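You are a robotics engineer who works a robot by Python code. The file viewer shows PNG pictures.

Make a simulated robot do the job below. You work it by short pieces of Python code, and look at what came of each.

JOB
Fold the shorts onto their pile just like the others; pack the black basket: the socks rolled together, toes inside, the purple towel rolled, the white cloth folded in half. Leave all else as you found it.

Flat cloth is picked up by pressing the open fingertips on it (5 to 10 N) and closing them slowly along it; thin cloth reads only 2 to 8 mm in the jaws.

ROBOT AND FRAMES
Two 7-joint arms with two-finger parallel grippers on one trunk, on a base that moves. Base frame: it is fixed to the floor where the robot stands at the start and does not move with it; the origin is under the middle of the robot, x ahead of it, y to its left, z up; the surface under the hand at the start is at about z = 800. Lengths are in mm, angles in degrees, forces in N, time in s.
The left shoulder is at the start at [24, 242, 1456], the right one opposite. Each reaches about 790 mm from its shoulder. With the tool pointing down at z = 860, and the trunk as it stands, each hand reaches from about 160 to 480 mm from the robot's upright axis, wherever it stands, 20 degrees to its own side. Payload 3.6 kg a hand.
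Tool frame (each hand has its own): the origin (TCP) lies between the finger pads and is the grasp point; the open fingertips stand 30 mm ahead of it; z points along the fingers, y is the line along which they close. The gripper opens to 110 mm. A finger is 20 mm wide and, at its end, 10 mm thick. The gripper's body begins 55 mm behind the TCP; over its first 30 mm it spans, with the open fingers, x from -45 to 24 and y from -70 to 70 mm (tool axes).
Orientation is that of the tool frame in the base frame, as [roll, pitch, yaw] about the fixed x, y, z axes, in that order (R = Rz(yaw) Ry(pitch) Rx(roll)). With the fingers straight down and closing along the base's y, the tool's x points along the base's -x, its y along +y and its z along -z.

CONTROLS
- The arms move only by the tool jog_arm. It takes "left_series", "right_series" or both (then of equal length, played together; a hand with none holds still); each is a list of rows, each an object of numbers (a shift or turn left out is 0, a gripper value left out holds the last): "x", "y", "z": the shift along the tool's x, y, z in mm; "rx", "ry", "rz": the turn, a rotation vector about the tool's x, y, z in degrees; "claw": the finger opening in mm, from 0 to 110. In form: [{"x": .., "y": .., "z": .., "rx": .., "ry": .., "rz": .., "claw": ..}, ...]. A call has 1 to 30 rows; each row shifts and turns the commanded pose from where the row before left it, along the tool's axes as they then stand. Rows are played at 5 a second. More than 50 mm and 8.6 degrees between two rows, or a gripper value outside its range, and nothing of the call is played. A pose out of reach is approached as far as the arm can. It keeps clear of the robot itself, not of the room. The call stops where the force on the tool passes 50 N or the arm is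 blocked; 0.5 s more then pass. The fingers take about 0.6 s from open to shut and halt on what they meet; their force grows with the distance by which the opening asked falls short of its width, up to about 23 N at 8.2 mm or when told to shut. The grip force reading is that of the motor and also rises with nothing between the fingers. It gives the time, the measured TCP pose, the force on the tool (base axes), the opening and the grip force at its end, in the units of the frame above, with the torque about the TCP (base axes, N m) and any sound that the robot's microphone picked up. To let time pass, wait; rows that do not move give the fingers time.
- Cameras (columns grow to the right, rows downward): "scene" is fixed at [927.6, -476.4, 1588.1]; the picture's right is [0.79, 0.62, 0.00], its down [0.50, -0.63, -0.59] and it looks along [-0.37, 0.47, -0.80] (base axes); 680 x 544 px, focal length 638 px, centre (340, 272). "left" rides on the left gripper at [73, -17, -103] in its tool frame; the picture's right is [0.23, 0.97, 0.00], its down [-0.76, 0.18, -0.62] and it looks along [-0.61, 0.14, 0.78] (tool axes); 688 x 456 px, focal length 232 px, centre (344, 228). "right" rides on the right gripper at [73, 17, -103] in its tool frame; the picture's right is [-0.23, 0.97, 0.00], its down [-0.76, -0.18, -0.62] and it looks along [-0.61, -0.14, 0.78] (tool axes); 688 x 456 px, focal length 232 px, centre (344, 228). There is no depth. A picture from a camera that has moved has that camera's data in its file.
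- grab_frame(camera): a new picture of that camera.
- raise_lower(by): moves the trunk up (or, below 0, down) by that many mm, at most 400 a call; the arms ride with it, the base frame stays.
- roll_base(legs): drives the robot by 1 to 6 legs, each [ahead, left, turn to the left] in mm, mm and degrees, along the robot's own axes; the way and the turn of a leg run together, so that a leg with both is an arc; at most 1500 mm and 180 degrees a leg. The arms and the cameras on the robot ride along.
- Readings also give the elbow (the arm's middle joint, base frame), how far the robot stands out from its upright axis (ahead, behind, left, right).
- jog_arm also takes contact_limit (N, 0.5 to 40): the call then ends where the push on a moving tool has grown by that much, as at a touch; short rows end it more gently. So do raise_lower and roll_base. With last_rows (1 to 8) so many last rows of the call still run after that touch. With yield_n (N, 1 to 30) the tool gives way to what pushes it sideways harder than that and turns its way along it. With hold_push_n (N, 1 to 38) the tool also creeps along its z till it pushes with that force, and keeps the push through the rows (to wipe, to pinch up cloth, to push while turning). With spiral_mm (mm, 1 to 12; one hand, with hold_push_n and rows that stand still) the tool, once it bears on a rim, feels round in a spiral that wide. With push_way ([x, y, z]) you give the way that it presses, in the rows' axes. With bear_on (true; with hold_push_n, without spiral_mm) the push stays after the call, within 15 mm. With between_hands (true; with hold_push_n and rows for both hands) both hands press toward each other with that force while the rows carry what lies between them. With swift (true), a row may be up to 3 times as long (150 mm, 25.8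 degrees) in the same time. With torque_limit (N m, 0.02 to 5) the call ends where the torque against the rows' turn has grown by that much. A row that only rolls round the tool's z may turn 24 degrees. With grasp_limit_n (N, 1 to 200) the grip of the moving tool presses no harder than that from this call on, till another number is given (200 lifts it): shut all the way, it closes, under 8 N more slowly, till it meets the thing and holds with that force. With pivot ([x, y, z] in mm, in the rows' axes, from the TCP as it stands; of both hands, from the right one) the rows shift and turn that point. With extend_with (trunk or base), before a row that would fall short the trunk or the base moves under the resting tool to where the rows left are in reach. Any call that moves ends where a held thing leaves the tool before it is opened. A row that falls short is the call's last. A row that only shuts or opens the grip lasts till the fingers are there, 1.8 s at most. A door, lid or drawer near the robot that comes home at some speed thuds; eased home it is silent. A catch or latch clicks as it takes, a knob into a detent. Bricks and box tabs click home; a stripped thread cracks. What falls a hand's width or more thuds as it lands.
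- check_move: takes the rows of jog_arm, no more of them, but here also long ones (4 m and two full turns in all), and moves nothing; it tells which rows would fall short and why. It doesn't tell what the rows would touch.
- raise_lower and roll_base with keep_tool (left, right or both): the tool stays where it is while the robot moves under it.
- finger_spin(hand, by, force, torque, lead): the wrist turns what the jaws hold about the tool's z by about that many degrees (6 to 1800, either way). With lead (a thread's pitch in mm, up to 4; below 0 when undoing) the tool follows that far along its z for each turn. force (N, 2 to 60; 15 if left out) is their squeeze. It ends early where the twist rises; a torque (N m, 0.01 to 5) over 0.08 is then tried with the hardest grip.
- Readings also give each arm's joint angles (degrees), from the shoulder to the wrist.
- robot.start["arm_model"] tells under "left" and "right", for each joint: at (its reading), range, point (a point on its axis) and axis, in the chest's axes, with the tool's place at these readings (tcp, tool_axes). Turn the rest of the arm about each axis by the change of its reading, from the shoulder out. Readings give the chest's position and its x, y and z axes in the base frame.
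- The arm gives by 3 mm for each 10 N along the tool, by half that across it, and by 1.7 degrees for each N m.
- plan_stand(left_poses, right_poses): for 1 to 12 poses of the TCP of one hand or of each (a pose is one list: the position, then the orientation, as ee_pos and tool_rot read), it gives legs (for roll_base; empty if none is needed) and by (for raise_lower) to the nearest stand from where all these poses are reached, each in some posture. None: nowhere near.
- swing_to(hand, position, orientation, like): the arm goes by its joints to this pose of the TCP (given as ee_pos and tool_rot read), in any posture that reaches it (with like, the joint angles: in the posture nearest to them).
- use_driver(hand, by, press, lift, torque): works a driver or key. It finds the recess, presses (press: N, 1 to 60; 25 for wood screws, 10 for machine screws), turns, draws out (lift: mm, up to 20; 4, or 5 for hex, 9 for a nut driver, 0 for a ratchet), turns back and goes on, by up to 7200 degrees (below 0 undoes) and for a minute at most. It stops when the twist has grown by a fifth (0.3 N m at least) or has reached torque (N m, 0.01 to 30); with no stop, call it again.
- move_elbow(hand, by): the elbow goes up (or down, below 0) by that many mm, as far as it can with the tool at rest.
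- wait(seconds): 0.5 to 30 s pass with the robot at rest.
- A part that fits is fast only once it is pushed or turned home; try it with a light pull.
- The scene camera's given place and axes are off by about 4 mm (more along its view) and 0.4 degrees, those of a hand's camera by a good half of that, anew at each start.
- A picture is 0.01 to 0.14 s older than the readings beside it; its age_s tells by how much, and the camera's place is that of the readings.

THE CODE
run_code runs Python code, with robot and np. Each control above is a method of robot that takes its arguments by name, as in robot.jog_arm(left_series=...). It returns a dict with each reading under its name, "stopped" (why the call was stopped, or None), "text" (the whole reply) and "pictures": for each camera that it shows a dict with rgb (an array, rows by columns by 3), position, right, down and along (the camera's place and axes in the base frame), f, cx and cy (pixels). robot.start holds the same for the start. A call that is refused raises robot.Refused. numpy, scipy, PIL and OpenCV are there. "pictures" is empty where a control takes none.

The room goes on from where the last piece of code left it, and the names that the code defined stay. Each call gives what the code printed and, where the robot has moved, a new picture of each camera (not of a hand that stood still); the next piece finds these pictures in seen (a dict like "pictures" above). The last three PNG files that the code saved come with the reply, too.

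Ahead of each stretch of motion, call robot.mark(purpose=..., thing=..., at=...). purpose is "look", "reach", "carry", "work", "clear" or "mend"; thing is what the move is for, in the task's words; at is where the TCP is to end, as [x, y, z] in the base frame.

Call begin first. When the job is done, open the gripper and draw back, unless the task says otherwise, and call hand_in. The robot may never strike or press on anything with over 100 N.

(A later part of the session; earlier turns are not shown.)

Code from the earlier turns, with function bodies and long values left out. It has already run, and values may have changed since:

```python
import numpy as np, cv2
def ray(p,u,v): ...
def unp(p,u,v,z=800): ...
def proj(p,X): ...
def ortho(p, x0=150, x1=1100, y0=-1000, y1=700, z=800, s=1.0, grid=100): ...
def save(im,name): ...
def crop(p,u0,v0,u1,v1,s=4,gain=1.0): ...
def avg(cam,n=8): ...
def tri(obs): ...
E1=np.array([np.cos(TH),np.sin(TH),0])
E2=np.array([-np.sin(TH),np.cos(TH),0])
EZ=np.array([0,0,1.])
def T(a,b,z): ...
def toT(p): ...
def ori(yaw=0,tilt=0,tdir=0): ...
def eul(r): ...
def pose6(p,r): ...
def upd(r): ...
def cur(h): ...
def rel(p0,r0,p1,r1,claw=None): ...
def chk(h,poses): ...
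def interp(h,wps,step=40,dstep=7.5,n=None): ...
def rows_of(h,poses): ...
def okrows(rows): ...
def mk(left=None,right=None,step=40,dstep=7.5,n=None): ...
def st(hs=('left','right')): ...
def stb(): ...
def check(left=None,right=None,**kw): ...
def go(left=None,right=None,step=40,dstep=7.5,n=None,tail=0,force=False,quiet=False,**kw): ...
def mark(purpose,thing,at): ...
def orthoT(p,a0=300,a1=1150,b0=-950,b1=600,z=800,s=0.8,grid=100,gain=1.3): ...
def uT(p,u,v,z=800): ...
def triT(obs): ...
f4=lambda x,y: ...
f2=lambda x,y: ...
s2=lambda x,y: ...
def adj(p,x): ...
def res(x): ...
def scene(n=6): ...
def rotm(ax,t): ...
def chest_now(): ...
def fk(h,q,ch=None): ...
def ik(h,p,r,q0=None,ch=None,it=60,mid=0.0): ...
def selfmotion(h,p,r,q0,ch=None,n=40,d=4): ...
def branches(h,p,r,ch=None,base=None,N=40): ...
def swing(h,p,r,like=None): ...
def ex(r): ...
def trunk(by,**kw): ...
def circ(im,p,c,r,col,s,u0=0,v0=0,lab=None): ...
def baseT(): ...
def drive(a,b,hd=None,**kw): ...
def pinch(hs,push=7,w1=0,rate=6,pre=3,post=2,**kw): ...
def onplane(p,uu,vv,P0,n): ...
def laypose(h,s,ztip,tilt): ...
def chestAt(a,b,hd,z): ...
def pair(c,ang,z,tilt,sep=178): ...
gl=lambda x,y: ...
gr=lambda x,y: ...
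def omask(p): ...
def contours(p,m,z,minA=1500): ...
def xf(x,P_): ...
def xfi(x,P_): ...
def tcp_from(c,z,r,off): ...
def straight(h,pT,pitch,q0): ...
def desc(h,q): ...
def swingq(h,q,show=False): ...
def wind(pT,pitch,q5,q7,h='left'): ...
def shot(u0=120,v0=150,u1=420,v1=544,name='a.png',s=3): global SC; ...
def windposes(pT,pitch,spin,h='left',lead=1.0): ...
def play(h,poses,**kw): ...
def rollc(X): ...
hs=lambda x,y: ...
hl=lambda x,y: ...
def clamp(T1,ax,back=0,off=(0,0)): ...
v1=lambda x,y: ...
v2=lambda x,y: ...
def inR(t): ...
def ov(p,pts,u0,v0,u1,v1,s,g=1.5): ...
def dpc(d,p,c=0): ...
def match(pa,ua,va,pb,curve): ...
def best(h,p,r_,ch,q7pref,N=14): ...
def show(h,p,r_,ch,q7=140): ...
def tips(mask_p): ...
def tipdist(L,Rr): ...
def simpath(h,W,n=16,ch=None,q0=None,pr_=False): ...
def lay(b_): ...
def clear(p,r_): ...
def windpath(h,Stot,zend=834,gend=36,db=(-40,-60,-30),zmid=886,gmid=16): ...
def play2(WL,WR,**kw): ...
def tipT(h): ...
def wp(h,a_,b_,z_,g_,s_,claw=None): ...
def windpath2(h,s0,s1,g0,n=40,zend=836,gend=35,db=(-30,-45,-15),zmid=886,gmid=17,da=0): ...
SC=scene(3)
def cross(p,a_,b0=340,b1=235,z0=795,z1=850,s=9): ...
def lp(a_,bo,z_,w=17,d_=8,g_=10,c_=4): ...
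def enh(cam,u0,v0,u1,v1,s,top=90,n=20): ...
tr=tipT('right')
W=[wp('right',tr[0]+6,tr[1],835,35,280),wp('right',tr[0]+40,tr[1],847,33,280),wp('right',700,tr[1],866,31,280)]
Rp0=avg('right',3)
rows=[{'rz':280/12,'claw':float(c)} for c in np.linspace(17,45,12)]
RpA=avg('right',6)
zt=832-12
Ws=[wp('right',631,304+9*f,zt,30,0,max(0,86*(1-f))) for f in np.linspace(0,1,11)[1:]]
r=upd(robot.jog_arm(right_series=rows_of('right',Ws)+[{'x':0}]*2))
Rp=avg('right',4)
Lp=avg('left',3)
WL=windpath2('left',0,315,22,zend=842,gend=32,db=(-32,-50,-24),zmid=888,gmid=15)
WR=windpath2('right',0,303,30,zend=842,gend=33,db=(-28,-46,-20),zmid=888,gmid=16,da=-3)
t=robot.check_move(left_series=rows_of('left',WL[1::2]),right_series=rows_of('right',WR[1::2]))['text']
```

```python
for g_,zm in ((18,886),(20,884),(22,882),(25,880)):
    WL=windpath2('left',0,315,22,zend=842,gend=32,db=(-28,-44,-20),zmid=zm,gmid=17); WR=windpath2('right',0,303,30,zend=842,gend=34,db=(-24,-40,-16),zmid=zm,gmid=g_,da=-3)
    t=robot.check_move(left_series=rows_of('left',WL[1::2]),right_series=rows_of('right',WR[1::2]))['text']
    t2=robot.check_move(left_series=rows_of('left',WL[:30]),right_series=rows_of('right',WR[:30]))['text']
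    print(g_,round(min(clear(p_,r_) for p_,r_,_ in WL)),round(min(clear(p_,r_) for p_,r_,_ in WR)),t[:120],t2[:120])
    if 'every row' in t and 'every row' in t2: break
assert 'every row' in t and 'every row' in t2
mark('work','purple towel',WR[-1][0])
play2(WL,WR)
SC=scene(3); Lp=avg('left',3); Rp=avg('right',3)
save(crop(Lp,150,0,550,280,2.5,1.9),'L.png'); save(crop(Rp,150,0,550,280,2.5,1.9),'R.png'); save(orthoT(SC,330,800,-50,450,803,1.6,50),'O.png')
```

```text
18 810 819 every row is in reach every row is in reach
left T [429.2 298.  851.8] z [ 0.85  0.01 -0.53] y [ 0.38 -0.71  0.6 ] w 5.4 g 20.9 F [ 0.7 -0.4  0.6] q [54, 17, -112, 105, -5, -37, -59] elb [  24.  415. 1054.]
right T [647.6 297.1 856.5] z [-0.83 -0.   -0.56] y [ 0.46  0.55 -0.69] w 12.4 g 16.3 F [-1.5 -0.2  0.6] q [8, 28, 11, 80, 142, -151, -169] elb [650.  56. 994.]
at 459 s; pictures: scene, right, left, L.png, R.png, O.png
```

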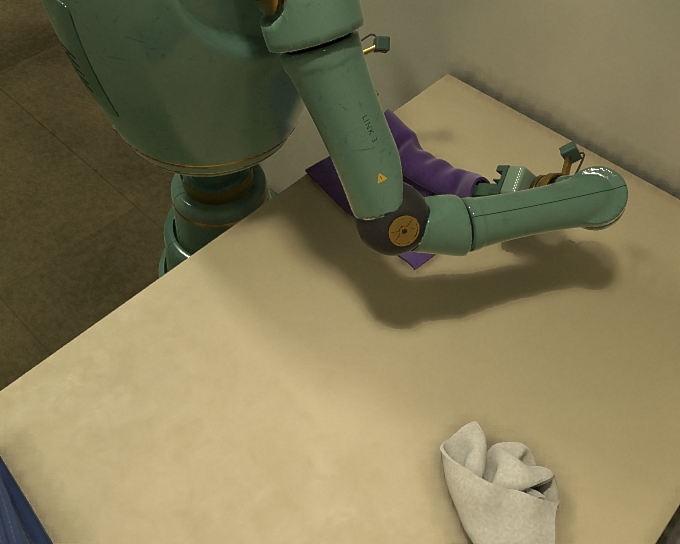

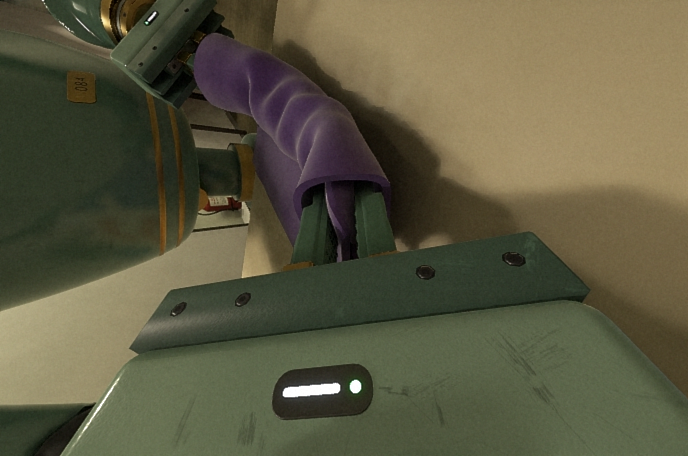

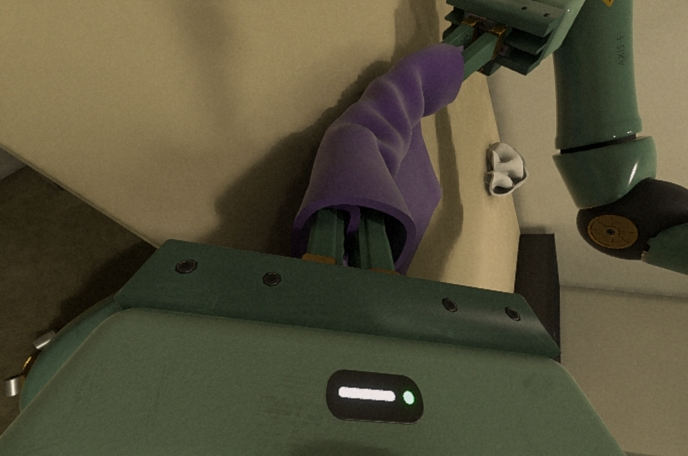

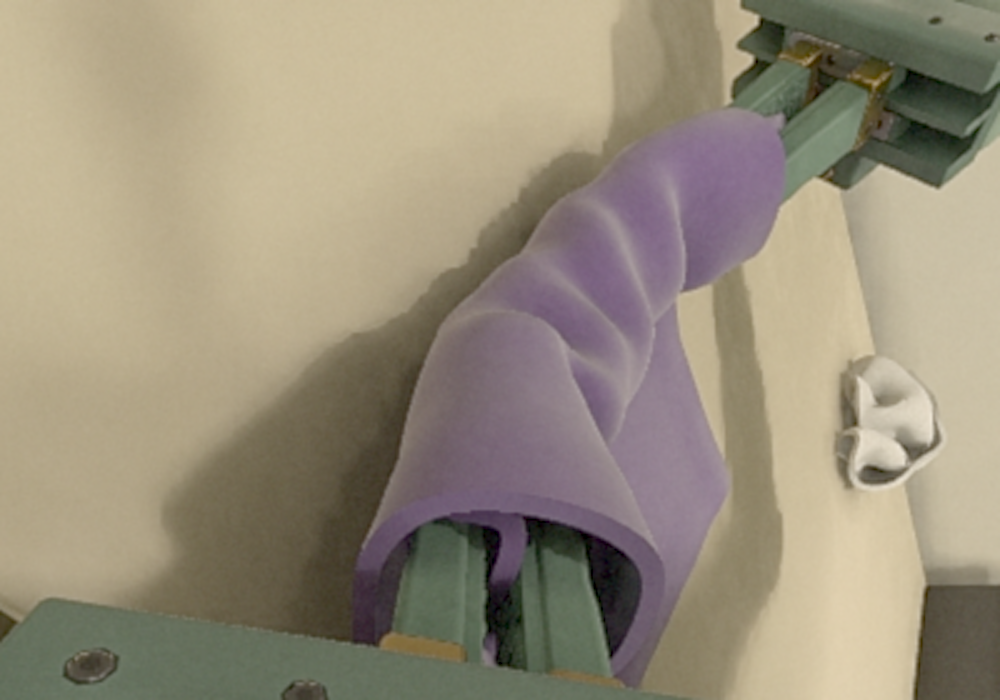

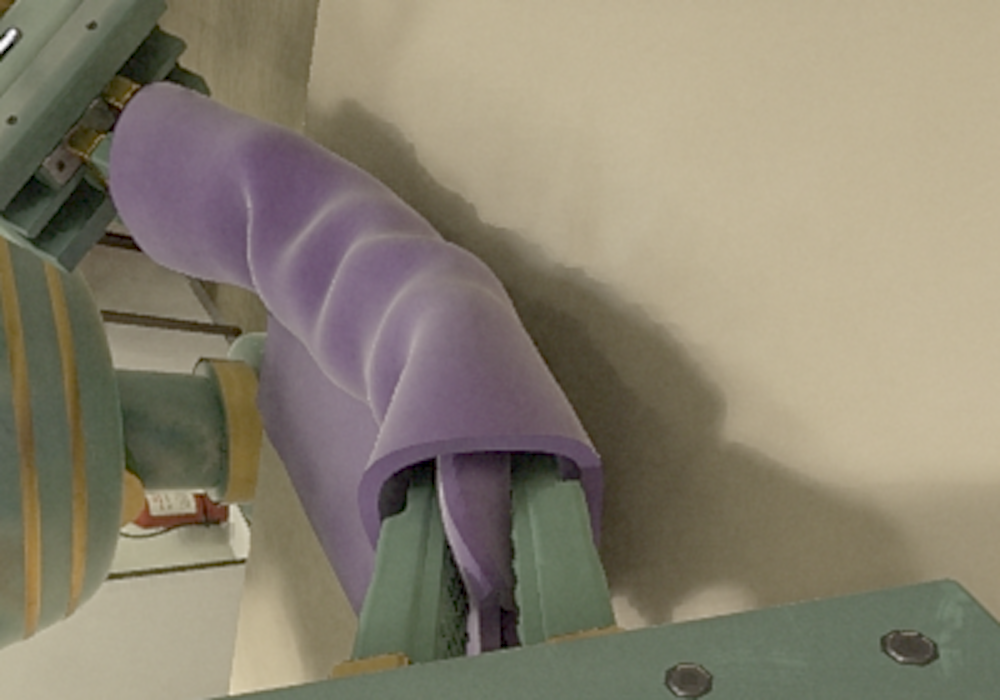

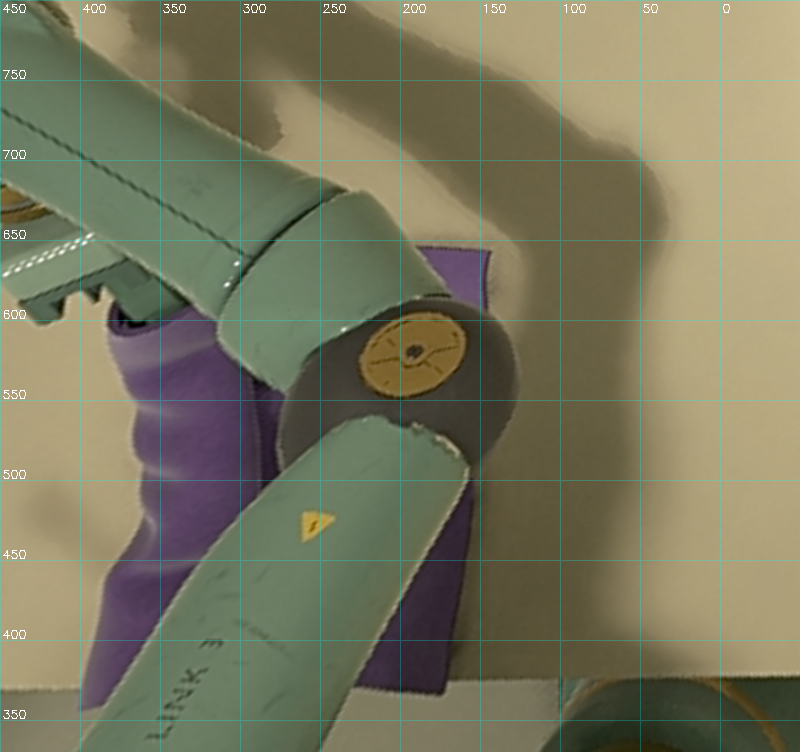

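```python
tl,tr=tipT('left'),tipT('right'); print(tl.round(),tr.round())
bl=tl[1]+35
mark('clear','purple towel',wp('right',720,bl,880,32,280)[0])
WL=[wp('left',tl[0]+24,bl,838,32,300)]; WR=[wp('right',tr[0]+22,bl,840,33,288)]
print([round(clear(p_,r_)) for p_,r_,_ in WL+WR])
go(left=WL,right=WR,step=12,quiet=True)
r=upd(robot.jog_arm(right_series=[{'claw':22},{'x':0}])); ex(r)
a0=tr[0]+22
go(right=[wp('right',a0+6,bl,841,33,282),wp('right',a0+40,bl,853,32,282),wp('right',a0+78,bl,880,31,282)],step=14)
r=upd(robot.jog_arm(left_series=[{'claw':13},{'x':0}])); ex(r)
a1=tl[0]+24
mark('clear','purple towel',wp('left',a1-100,bl,870,28,285)[0])
go(left=[wp('left',a1-6,bl,838,31,288),wp('left',a1-45,bl,848,28,286),wp('left',a1-105,bl,870,28,286)],step=14)
SC=scene(3); Lp=avg('left',4); Rp=avg('right',4)
save(crop(Lp,200,0,520,260,3,2.0),'L.png'); save(crop(Rp,200,0,520,260,3,2.0),'R.png'); save(orthoT(SC,330,800,-50,450,803,1.6,50),'O.png')
```

```text
[450. 298. 839.] [628. 297. 843.]
[809, 816]
["left joints allow a turn about the tool's z of: [190.0, -220.0]", "right joints allow a turn about the tool's z of: [360.0, -20.0]"]
["right joints allow a turn about the tool's z of: [350.0, -20.0]"]
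right T [749.3 332.9 892.8] z [-0.86  0.   -0.52] y [ 0.5   0.21 -0.84] w 20.4 g 0.2 F [-1.1  0.2  0.9] q [31, 41, -6, 47, 155, -156, -156] elb [ 722.  127. 1065.]
["left joints allow a turn about the tool's z of: [200.0, -320.0]"]
left T [347.3 332.7 881.2] z [ 0.88 -0.   -0.47] y [ 0.45 -0.27  0.85] w 13.4 g 0.0 F [ 0.1 -0.2  0. ] q [47, 37, -101, 117, -3, -24, -49] elb [ -88.  394. 1063.]
at 471 s; pictures: scene, right, left, L.png, R.png, O.png
```

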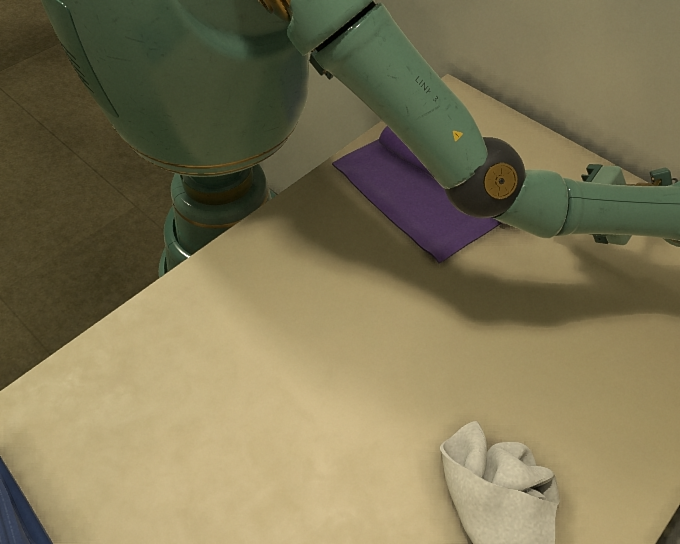

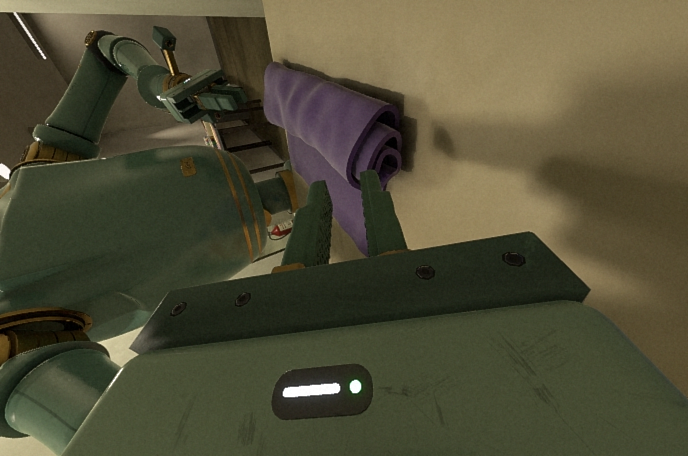

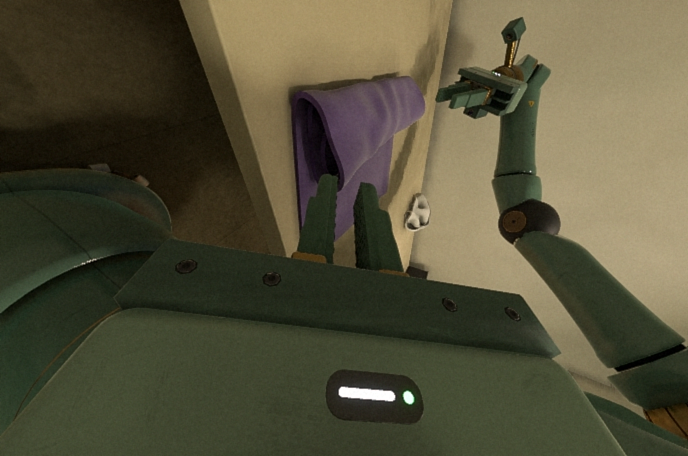

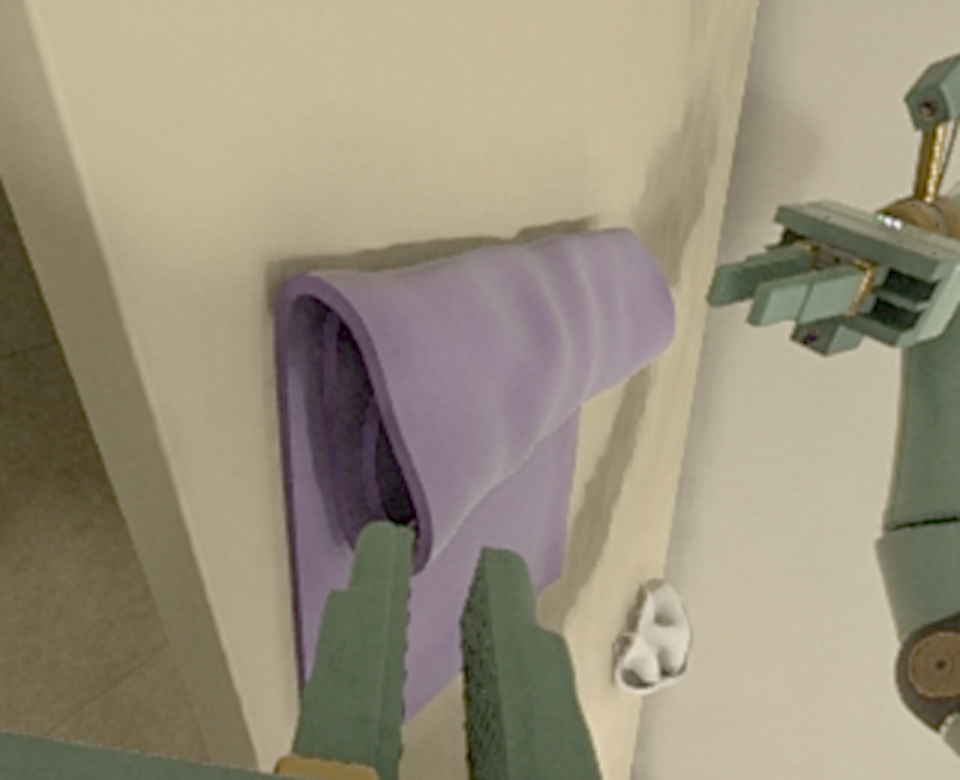

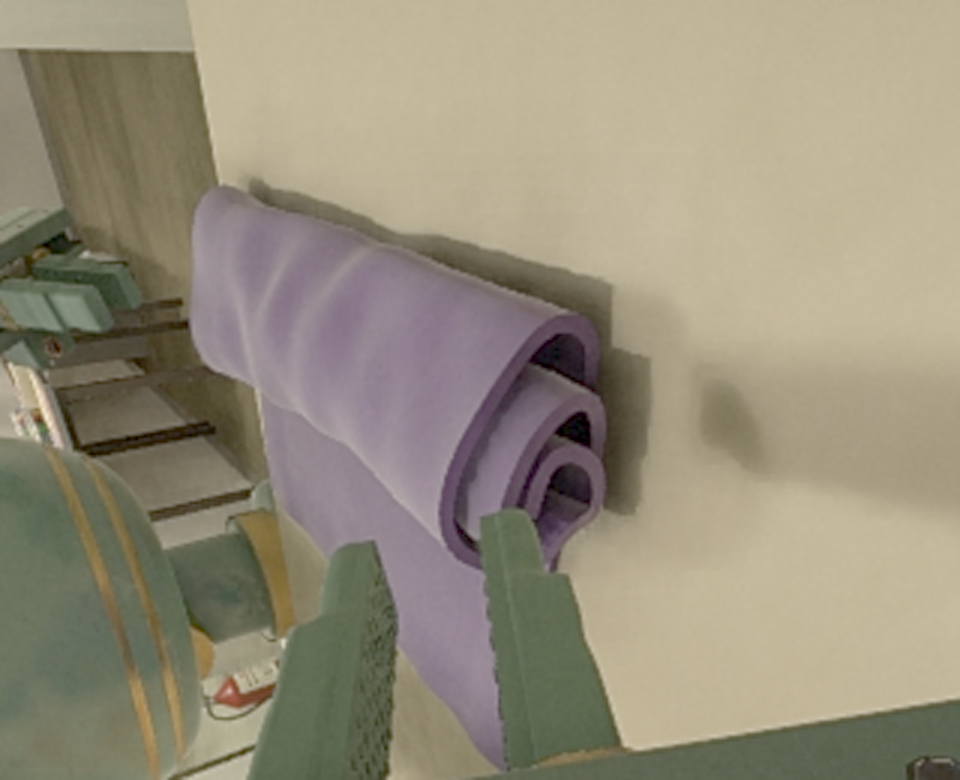

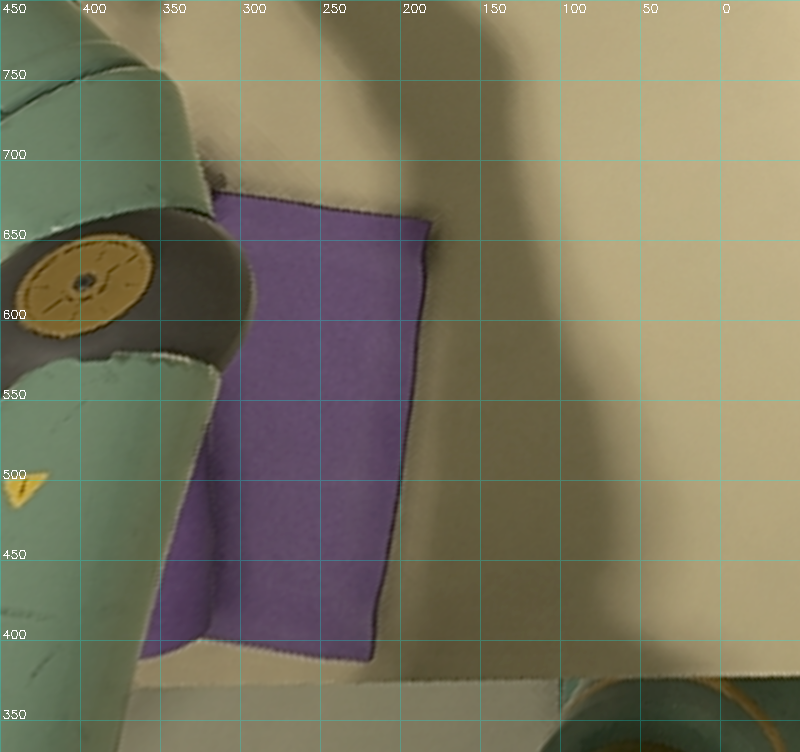

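```python
def cross(p,a_,b0=340,b1=235,z0=795,z1=850,s=9,g=2.3):
    Bs=np.arange(b0,b1,-1/s); Zs=np.arange(z1,z0,-1/s); Zz,Bb=np.meshgrid(Zs,Bs,indexing='ij')
    u,v,_=proj(p,a_*E1+Bb[...,None]*E2+Zz[...,None]*EZ)
    im=cv2.remap(np.ascontiguousarray(p['rgb']),u.astype('f4'),v.astype('f4'),cv2.INTER_CUBIC); im=(255*(im/255.)**(1/g)).astype('u1')
    for y in range(int(b1//10*10+10),int(b0),10): c=int((b0-y)*s); cv2.line(im,(c,0),(c,12),(0,255,255),1); cv2.putText(im,str(y),(c+2,24),0,0.4,(255,255,255),1)
    for z in range(int(z0//10*10+10),int(z1),10): c=int((z1-z)*s); cv2.line(im,(0,c),(12,c),(0,255,255),1); cv2.putText(im,str(z),(14,c+4),0,0.4,(255,255,255),1)
    return im
print(uT(Lp,295,130,801),uT(Lp,300,220,801),uT(Rp,399,118,806),uT(Rp,367,252,804))
save(np.vstack([cross(Lp,400,410,280,790,865,7),cross(Rp,683,410,280,790,865,7)]),'X.png')
save(np.hstack([orthoT(Lp,370,740,150,420,820,2,50),orthoT(Rp,370,740,150,420,825,2,50)]),'O.png')
```

```text
[413.3 354.4 801. ] [397.6 273.5 801. ] [689.6 360.7 806. ] [656.3 184.2 804. ]
at 471 s; pictures: X.png, O.png
```

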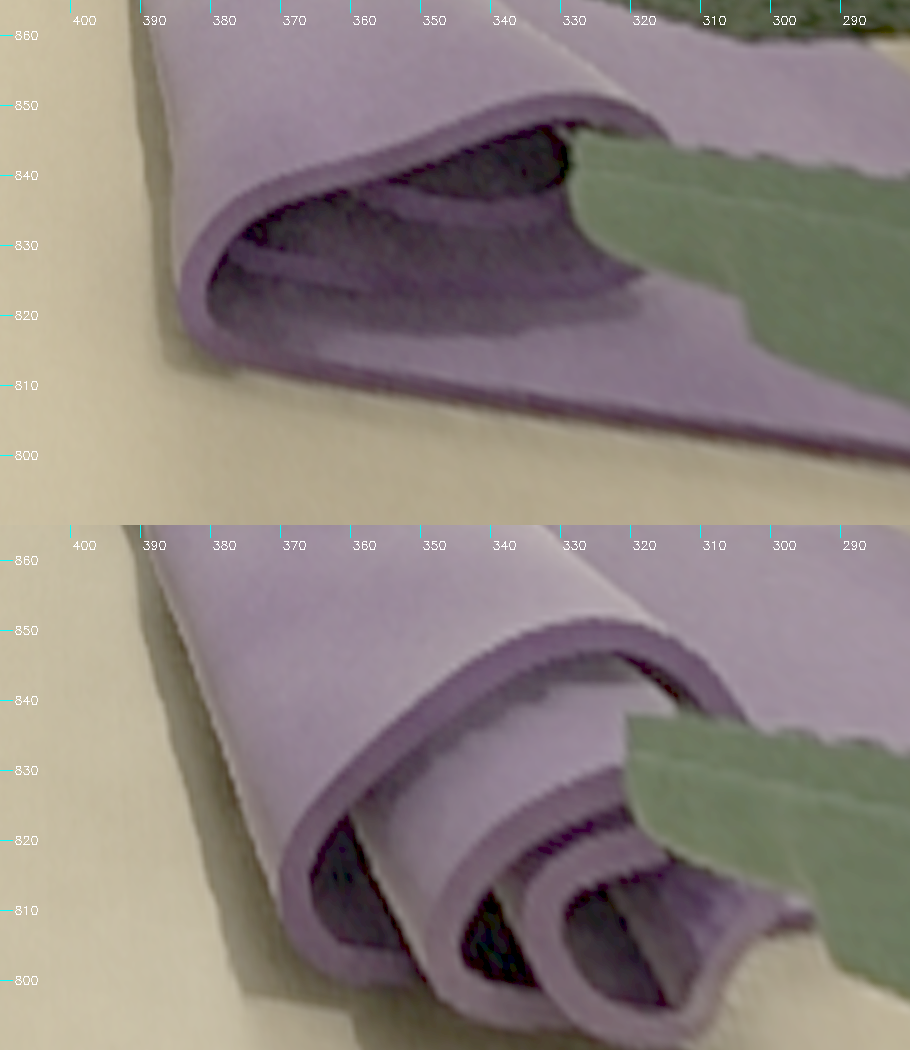

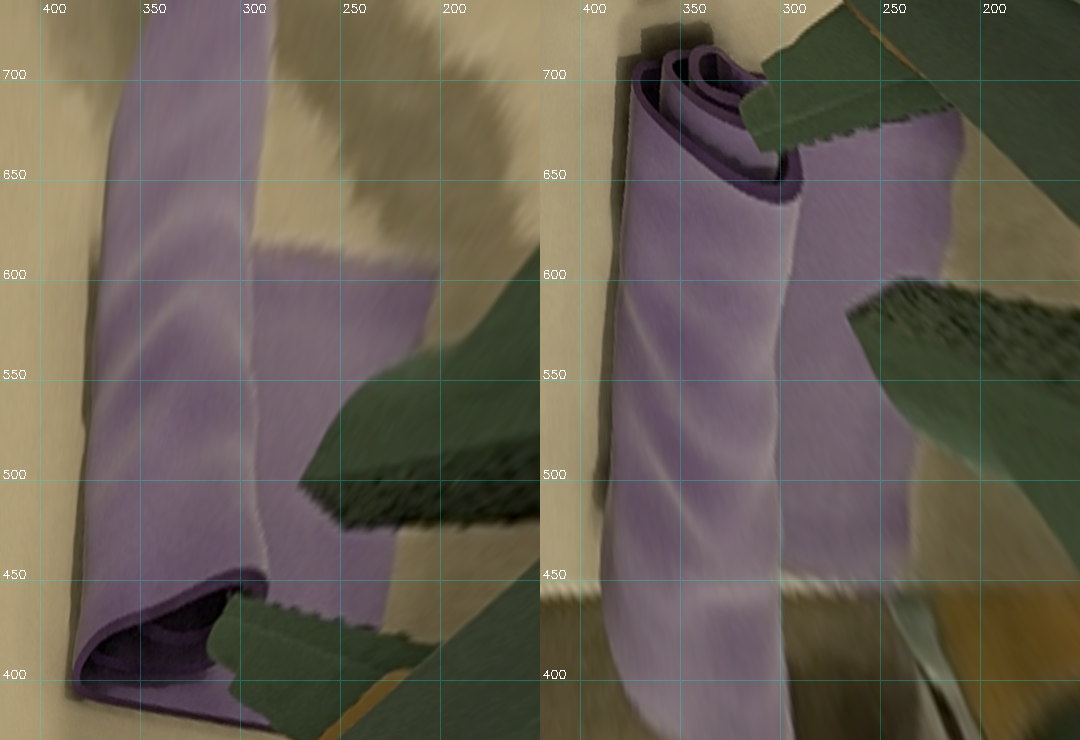

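```python
def sp(h,a_,b_,zlow,g_=50,s_=272,w=12):
    dz=-2 if h=='left' else 2
    return wp(h,a_,b_,zlow+dz+6*np.sin(np.radians(g_))+(w/2+10)*np.cos(np.radians(g_)),g_,s_,w)
WL=[sp('left',420,362,872,40),sp('left',484,366,856)]; WR=[sp('right',690,352,876,40),sp('right',632,358,858)]
SL=[sp('left',484,366,831),sp('left',484,266,830)]; SR=[sp('right',632,358,833),sp('right',632,246,832)]
print([round(clear(p_,r_)) for p_,r_,_ in WL+WR+SL+SR]); print(check(left=WL+SL,right=WR+SR))
mark('reach','purple towel',SR[0][0])
go(left=WL,right=WR,step=25,quiet=True)
go(left=SL[:1],right=SR[:1],step=9,tail=1)
Lp=avg('left',3); Rp=avg('right',3)
save(crop(Lp,200,0,520,260,3,2.0),'L.png'); save(crop(Rp,200,0,520,260,3,2.0),'R.png')
```

```text
[882, 883, 890, 889, 858, 857, 864, 863]
every row is in reach
["left joints allow a turn about the tool's z of: [210.0, -230.0]", "right joints allow a turn about the tool's z of: [340.0, -50.0]"]
["left joints allow a turn about the tool's z of: [210.0, -220.0]", "right joints allow a turn about the tool's z of: [340.0, -40.0]"]
left T [468.5 365.6 861.3] z [ 0.65 -0.   -0.76] y [ 0.76 -0.03  0.65] w 13.4 g 0.0 F [-0.1 -0.3  0.7] q [68, 7, -110, 95, 45, -42, -42] elb [  90.  450. 1113.]
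right T [647.2 358.1 868.3] z [-0.64  0.   -0.77] y [ 0.77  0.03 -0.64] w 12.4 g 0.0 F [-0.9  0.   1. ] q [16, 32, -2, 85, 120, -132, -143] elb [ 673.   84. 1011.]
at 473 s; pictures: scene, right, left, L.png, R.png
```

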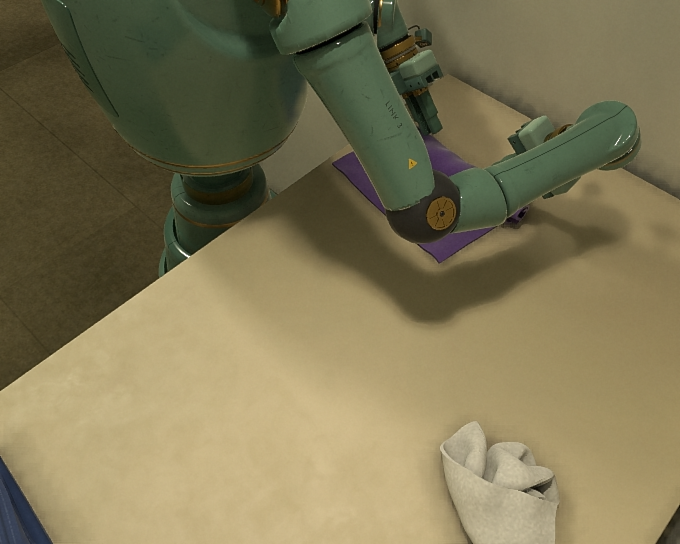

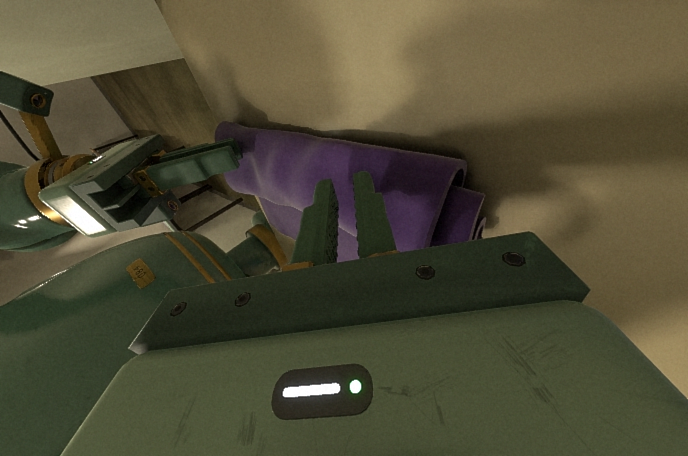

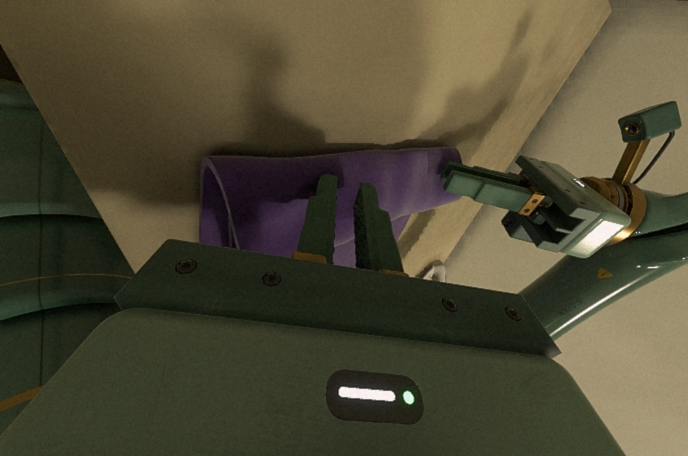

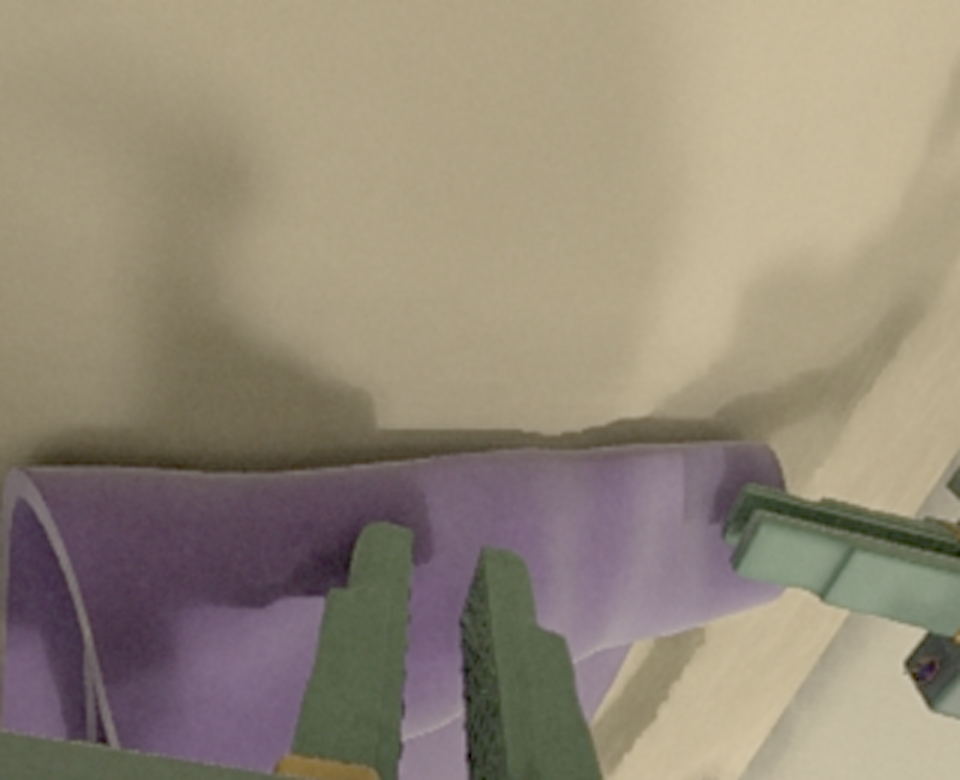

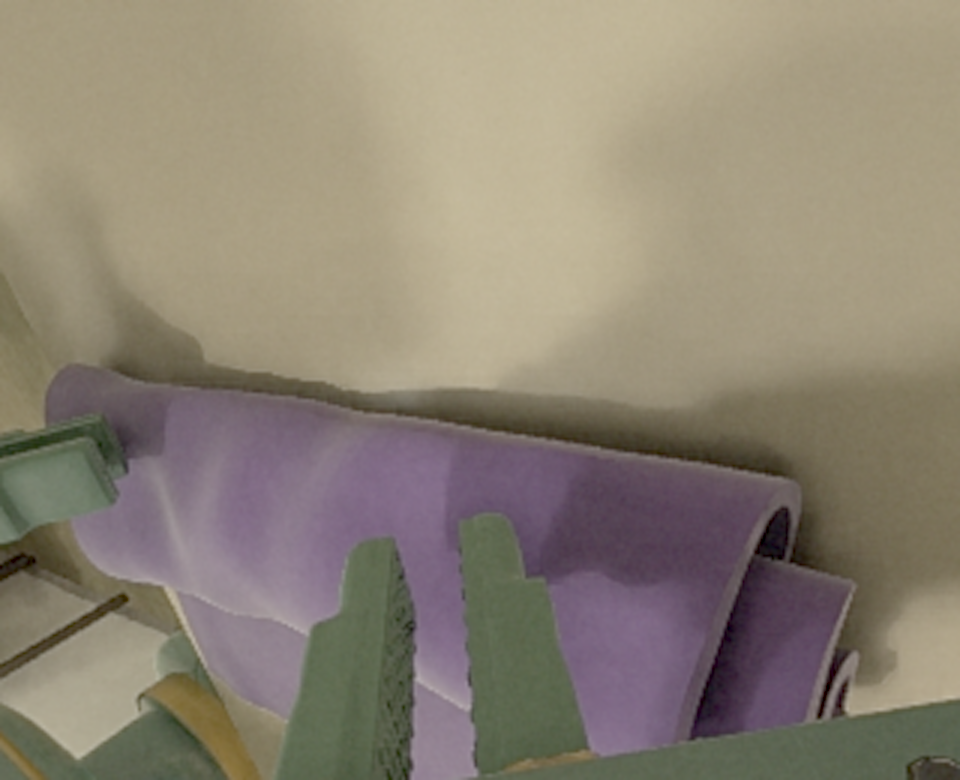

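```python
SL=[sp('left',484,364,826),sp('left',484,330,828),sp('left',484,270,828)]; SR=[sp('right',632,356,828),sp('right',632,318,830),sp('right',632,250,830)]
mark('work','purple towel',SR[-1][0])
go(left=SL,right=SR,step=10,tail=1)
Lp=avg('left',3); Rp=avg('right',3); SC=scene(3)
save(crop(Lp,150,60,520,280,3,2.0),'L.png'); save(crop(Rp,180,60,550,280,3,2.0),'R.png'); save(crop(SC,300,100,560,300,4,1.6),'S.png')
```

```text
["left joints allow a turn about the tool's z of: [200.0, -150.0]", "right joints allow a turn about the tool's z of: [350.0, -40.0]"]
left T [468.9 271.  859.5] z [ 0.64  0.   -0.77] y [ 0.77 -0.04  0.64] w 13.4 g 0.1 F [ 0.1 -0.2  0.4] q [58, 3, -109, 102, 36, -59, -29] elb [ 103.  415. 1068.]
right T [648.3 250.6 865.5] z [-0.64 -0.   -0.77] y [ 0.77  0.04 -0.64] w 12.4 g 0.0 F [-0.4  0.5  1. ] q [-8, 37, 10, 102, 124, -129, -146] elb [ 671.  -22. 1019.]
at 476 s; pictures: scene, right, left, L.png, R.png, S.png
```

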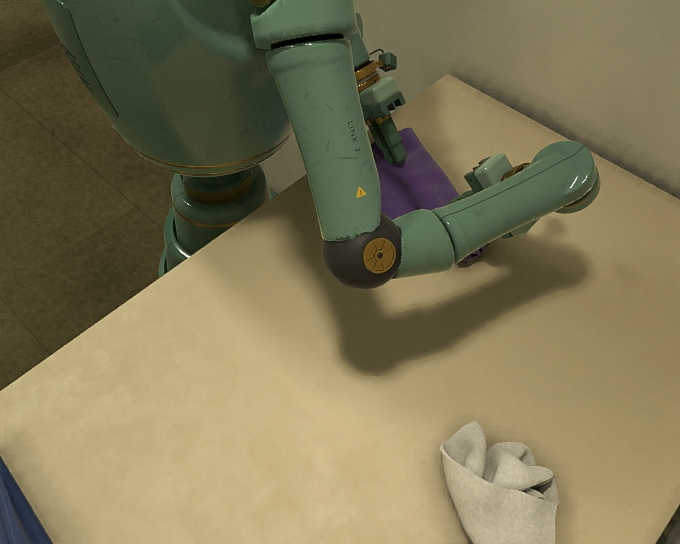

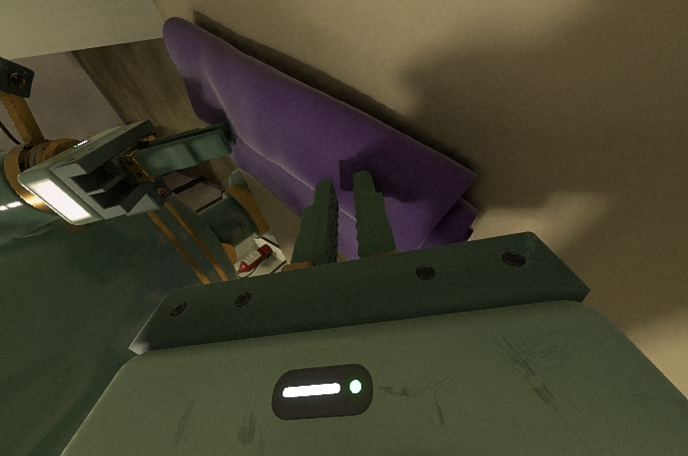

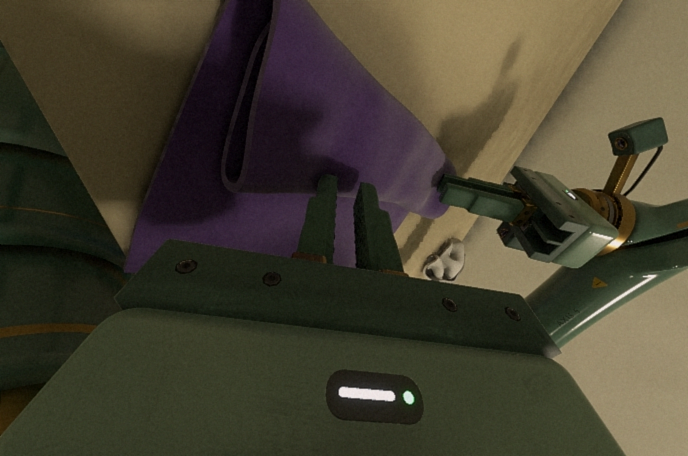

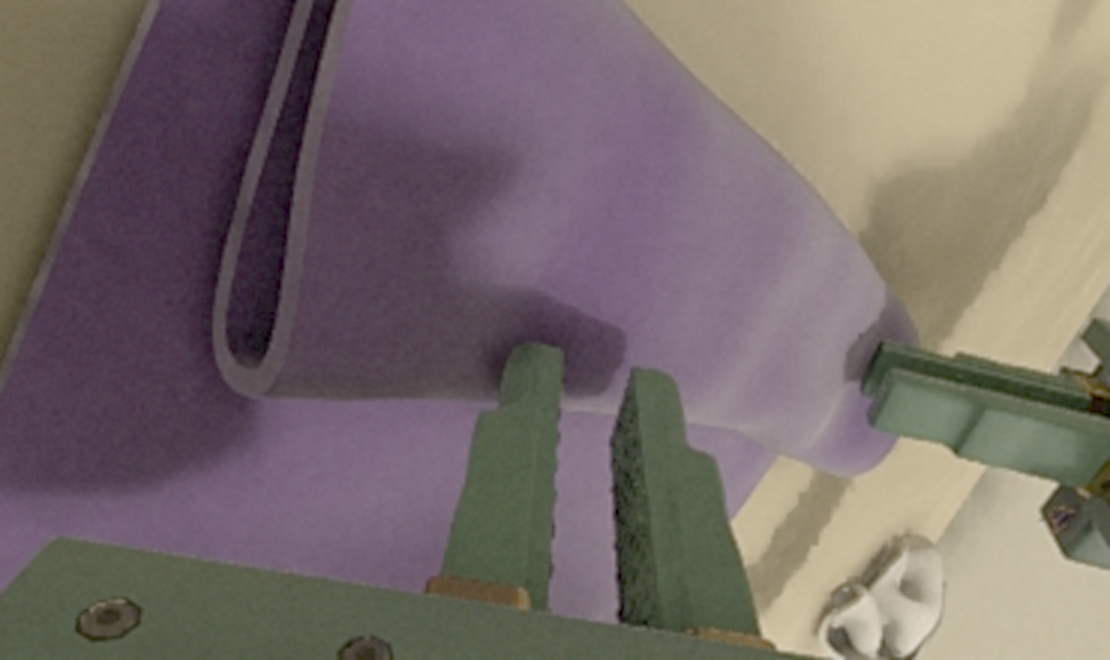

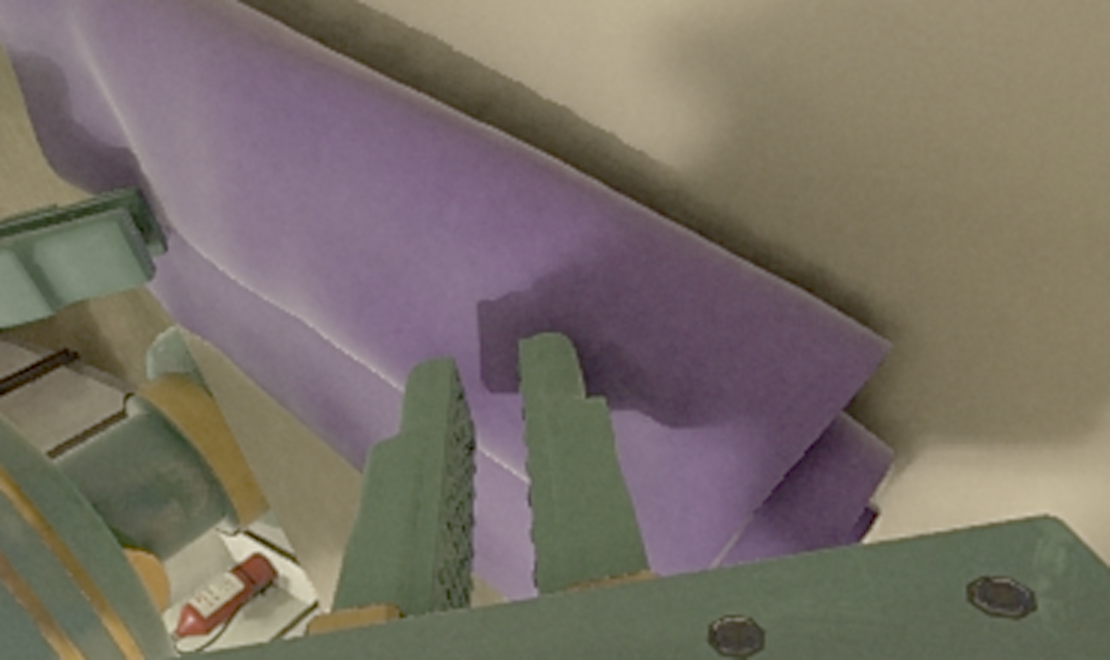

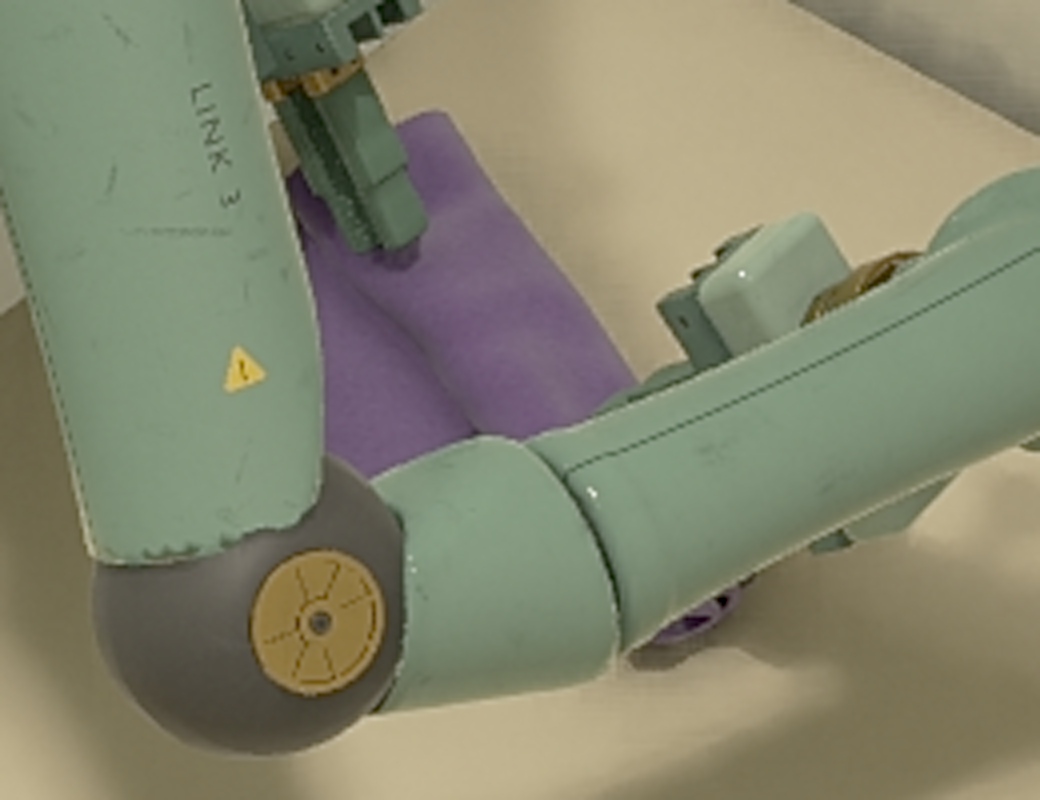

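```python
mark('reach','purple towel',sp('right',632,300,865)[0])
go(left=[sp('left',484,272,850),sp('left',484,320,868)],right=[sp('right',632,252,852),sp('right',632,300,870)],step=22,tail=1,quiet=True)
Lp=avg('left',3); Rp=avg('right',3); SC=scene(3)
save(np.hstack([orthoT(Lp,360,740,100,420,803,1.8,50),orthoT(Rp,360,740,100,420,803,1.8,50)]),'O.png')
save(np.hstack([orthoT(Lp,360,740,100,420,825,1.8,50),orthoT(Rp,360,740,100,420,825,1.8,50)]),'O2.png'); save(crop(SC,300,100,560,300,4,1.6),'S.png')
```

```text
["left joints allow a turn about the tool's z of: [210.0, -190.0]", "right joints allow a turn about the tool's z of: [340.0, -50.0]"]
at 478 s; pictures: scene, right, left, O.png, O2.png, S.png
```

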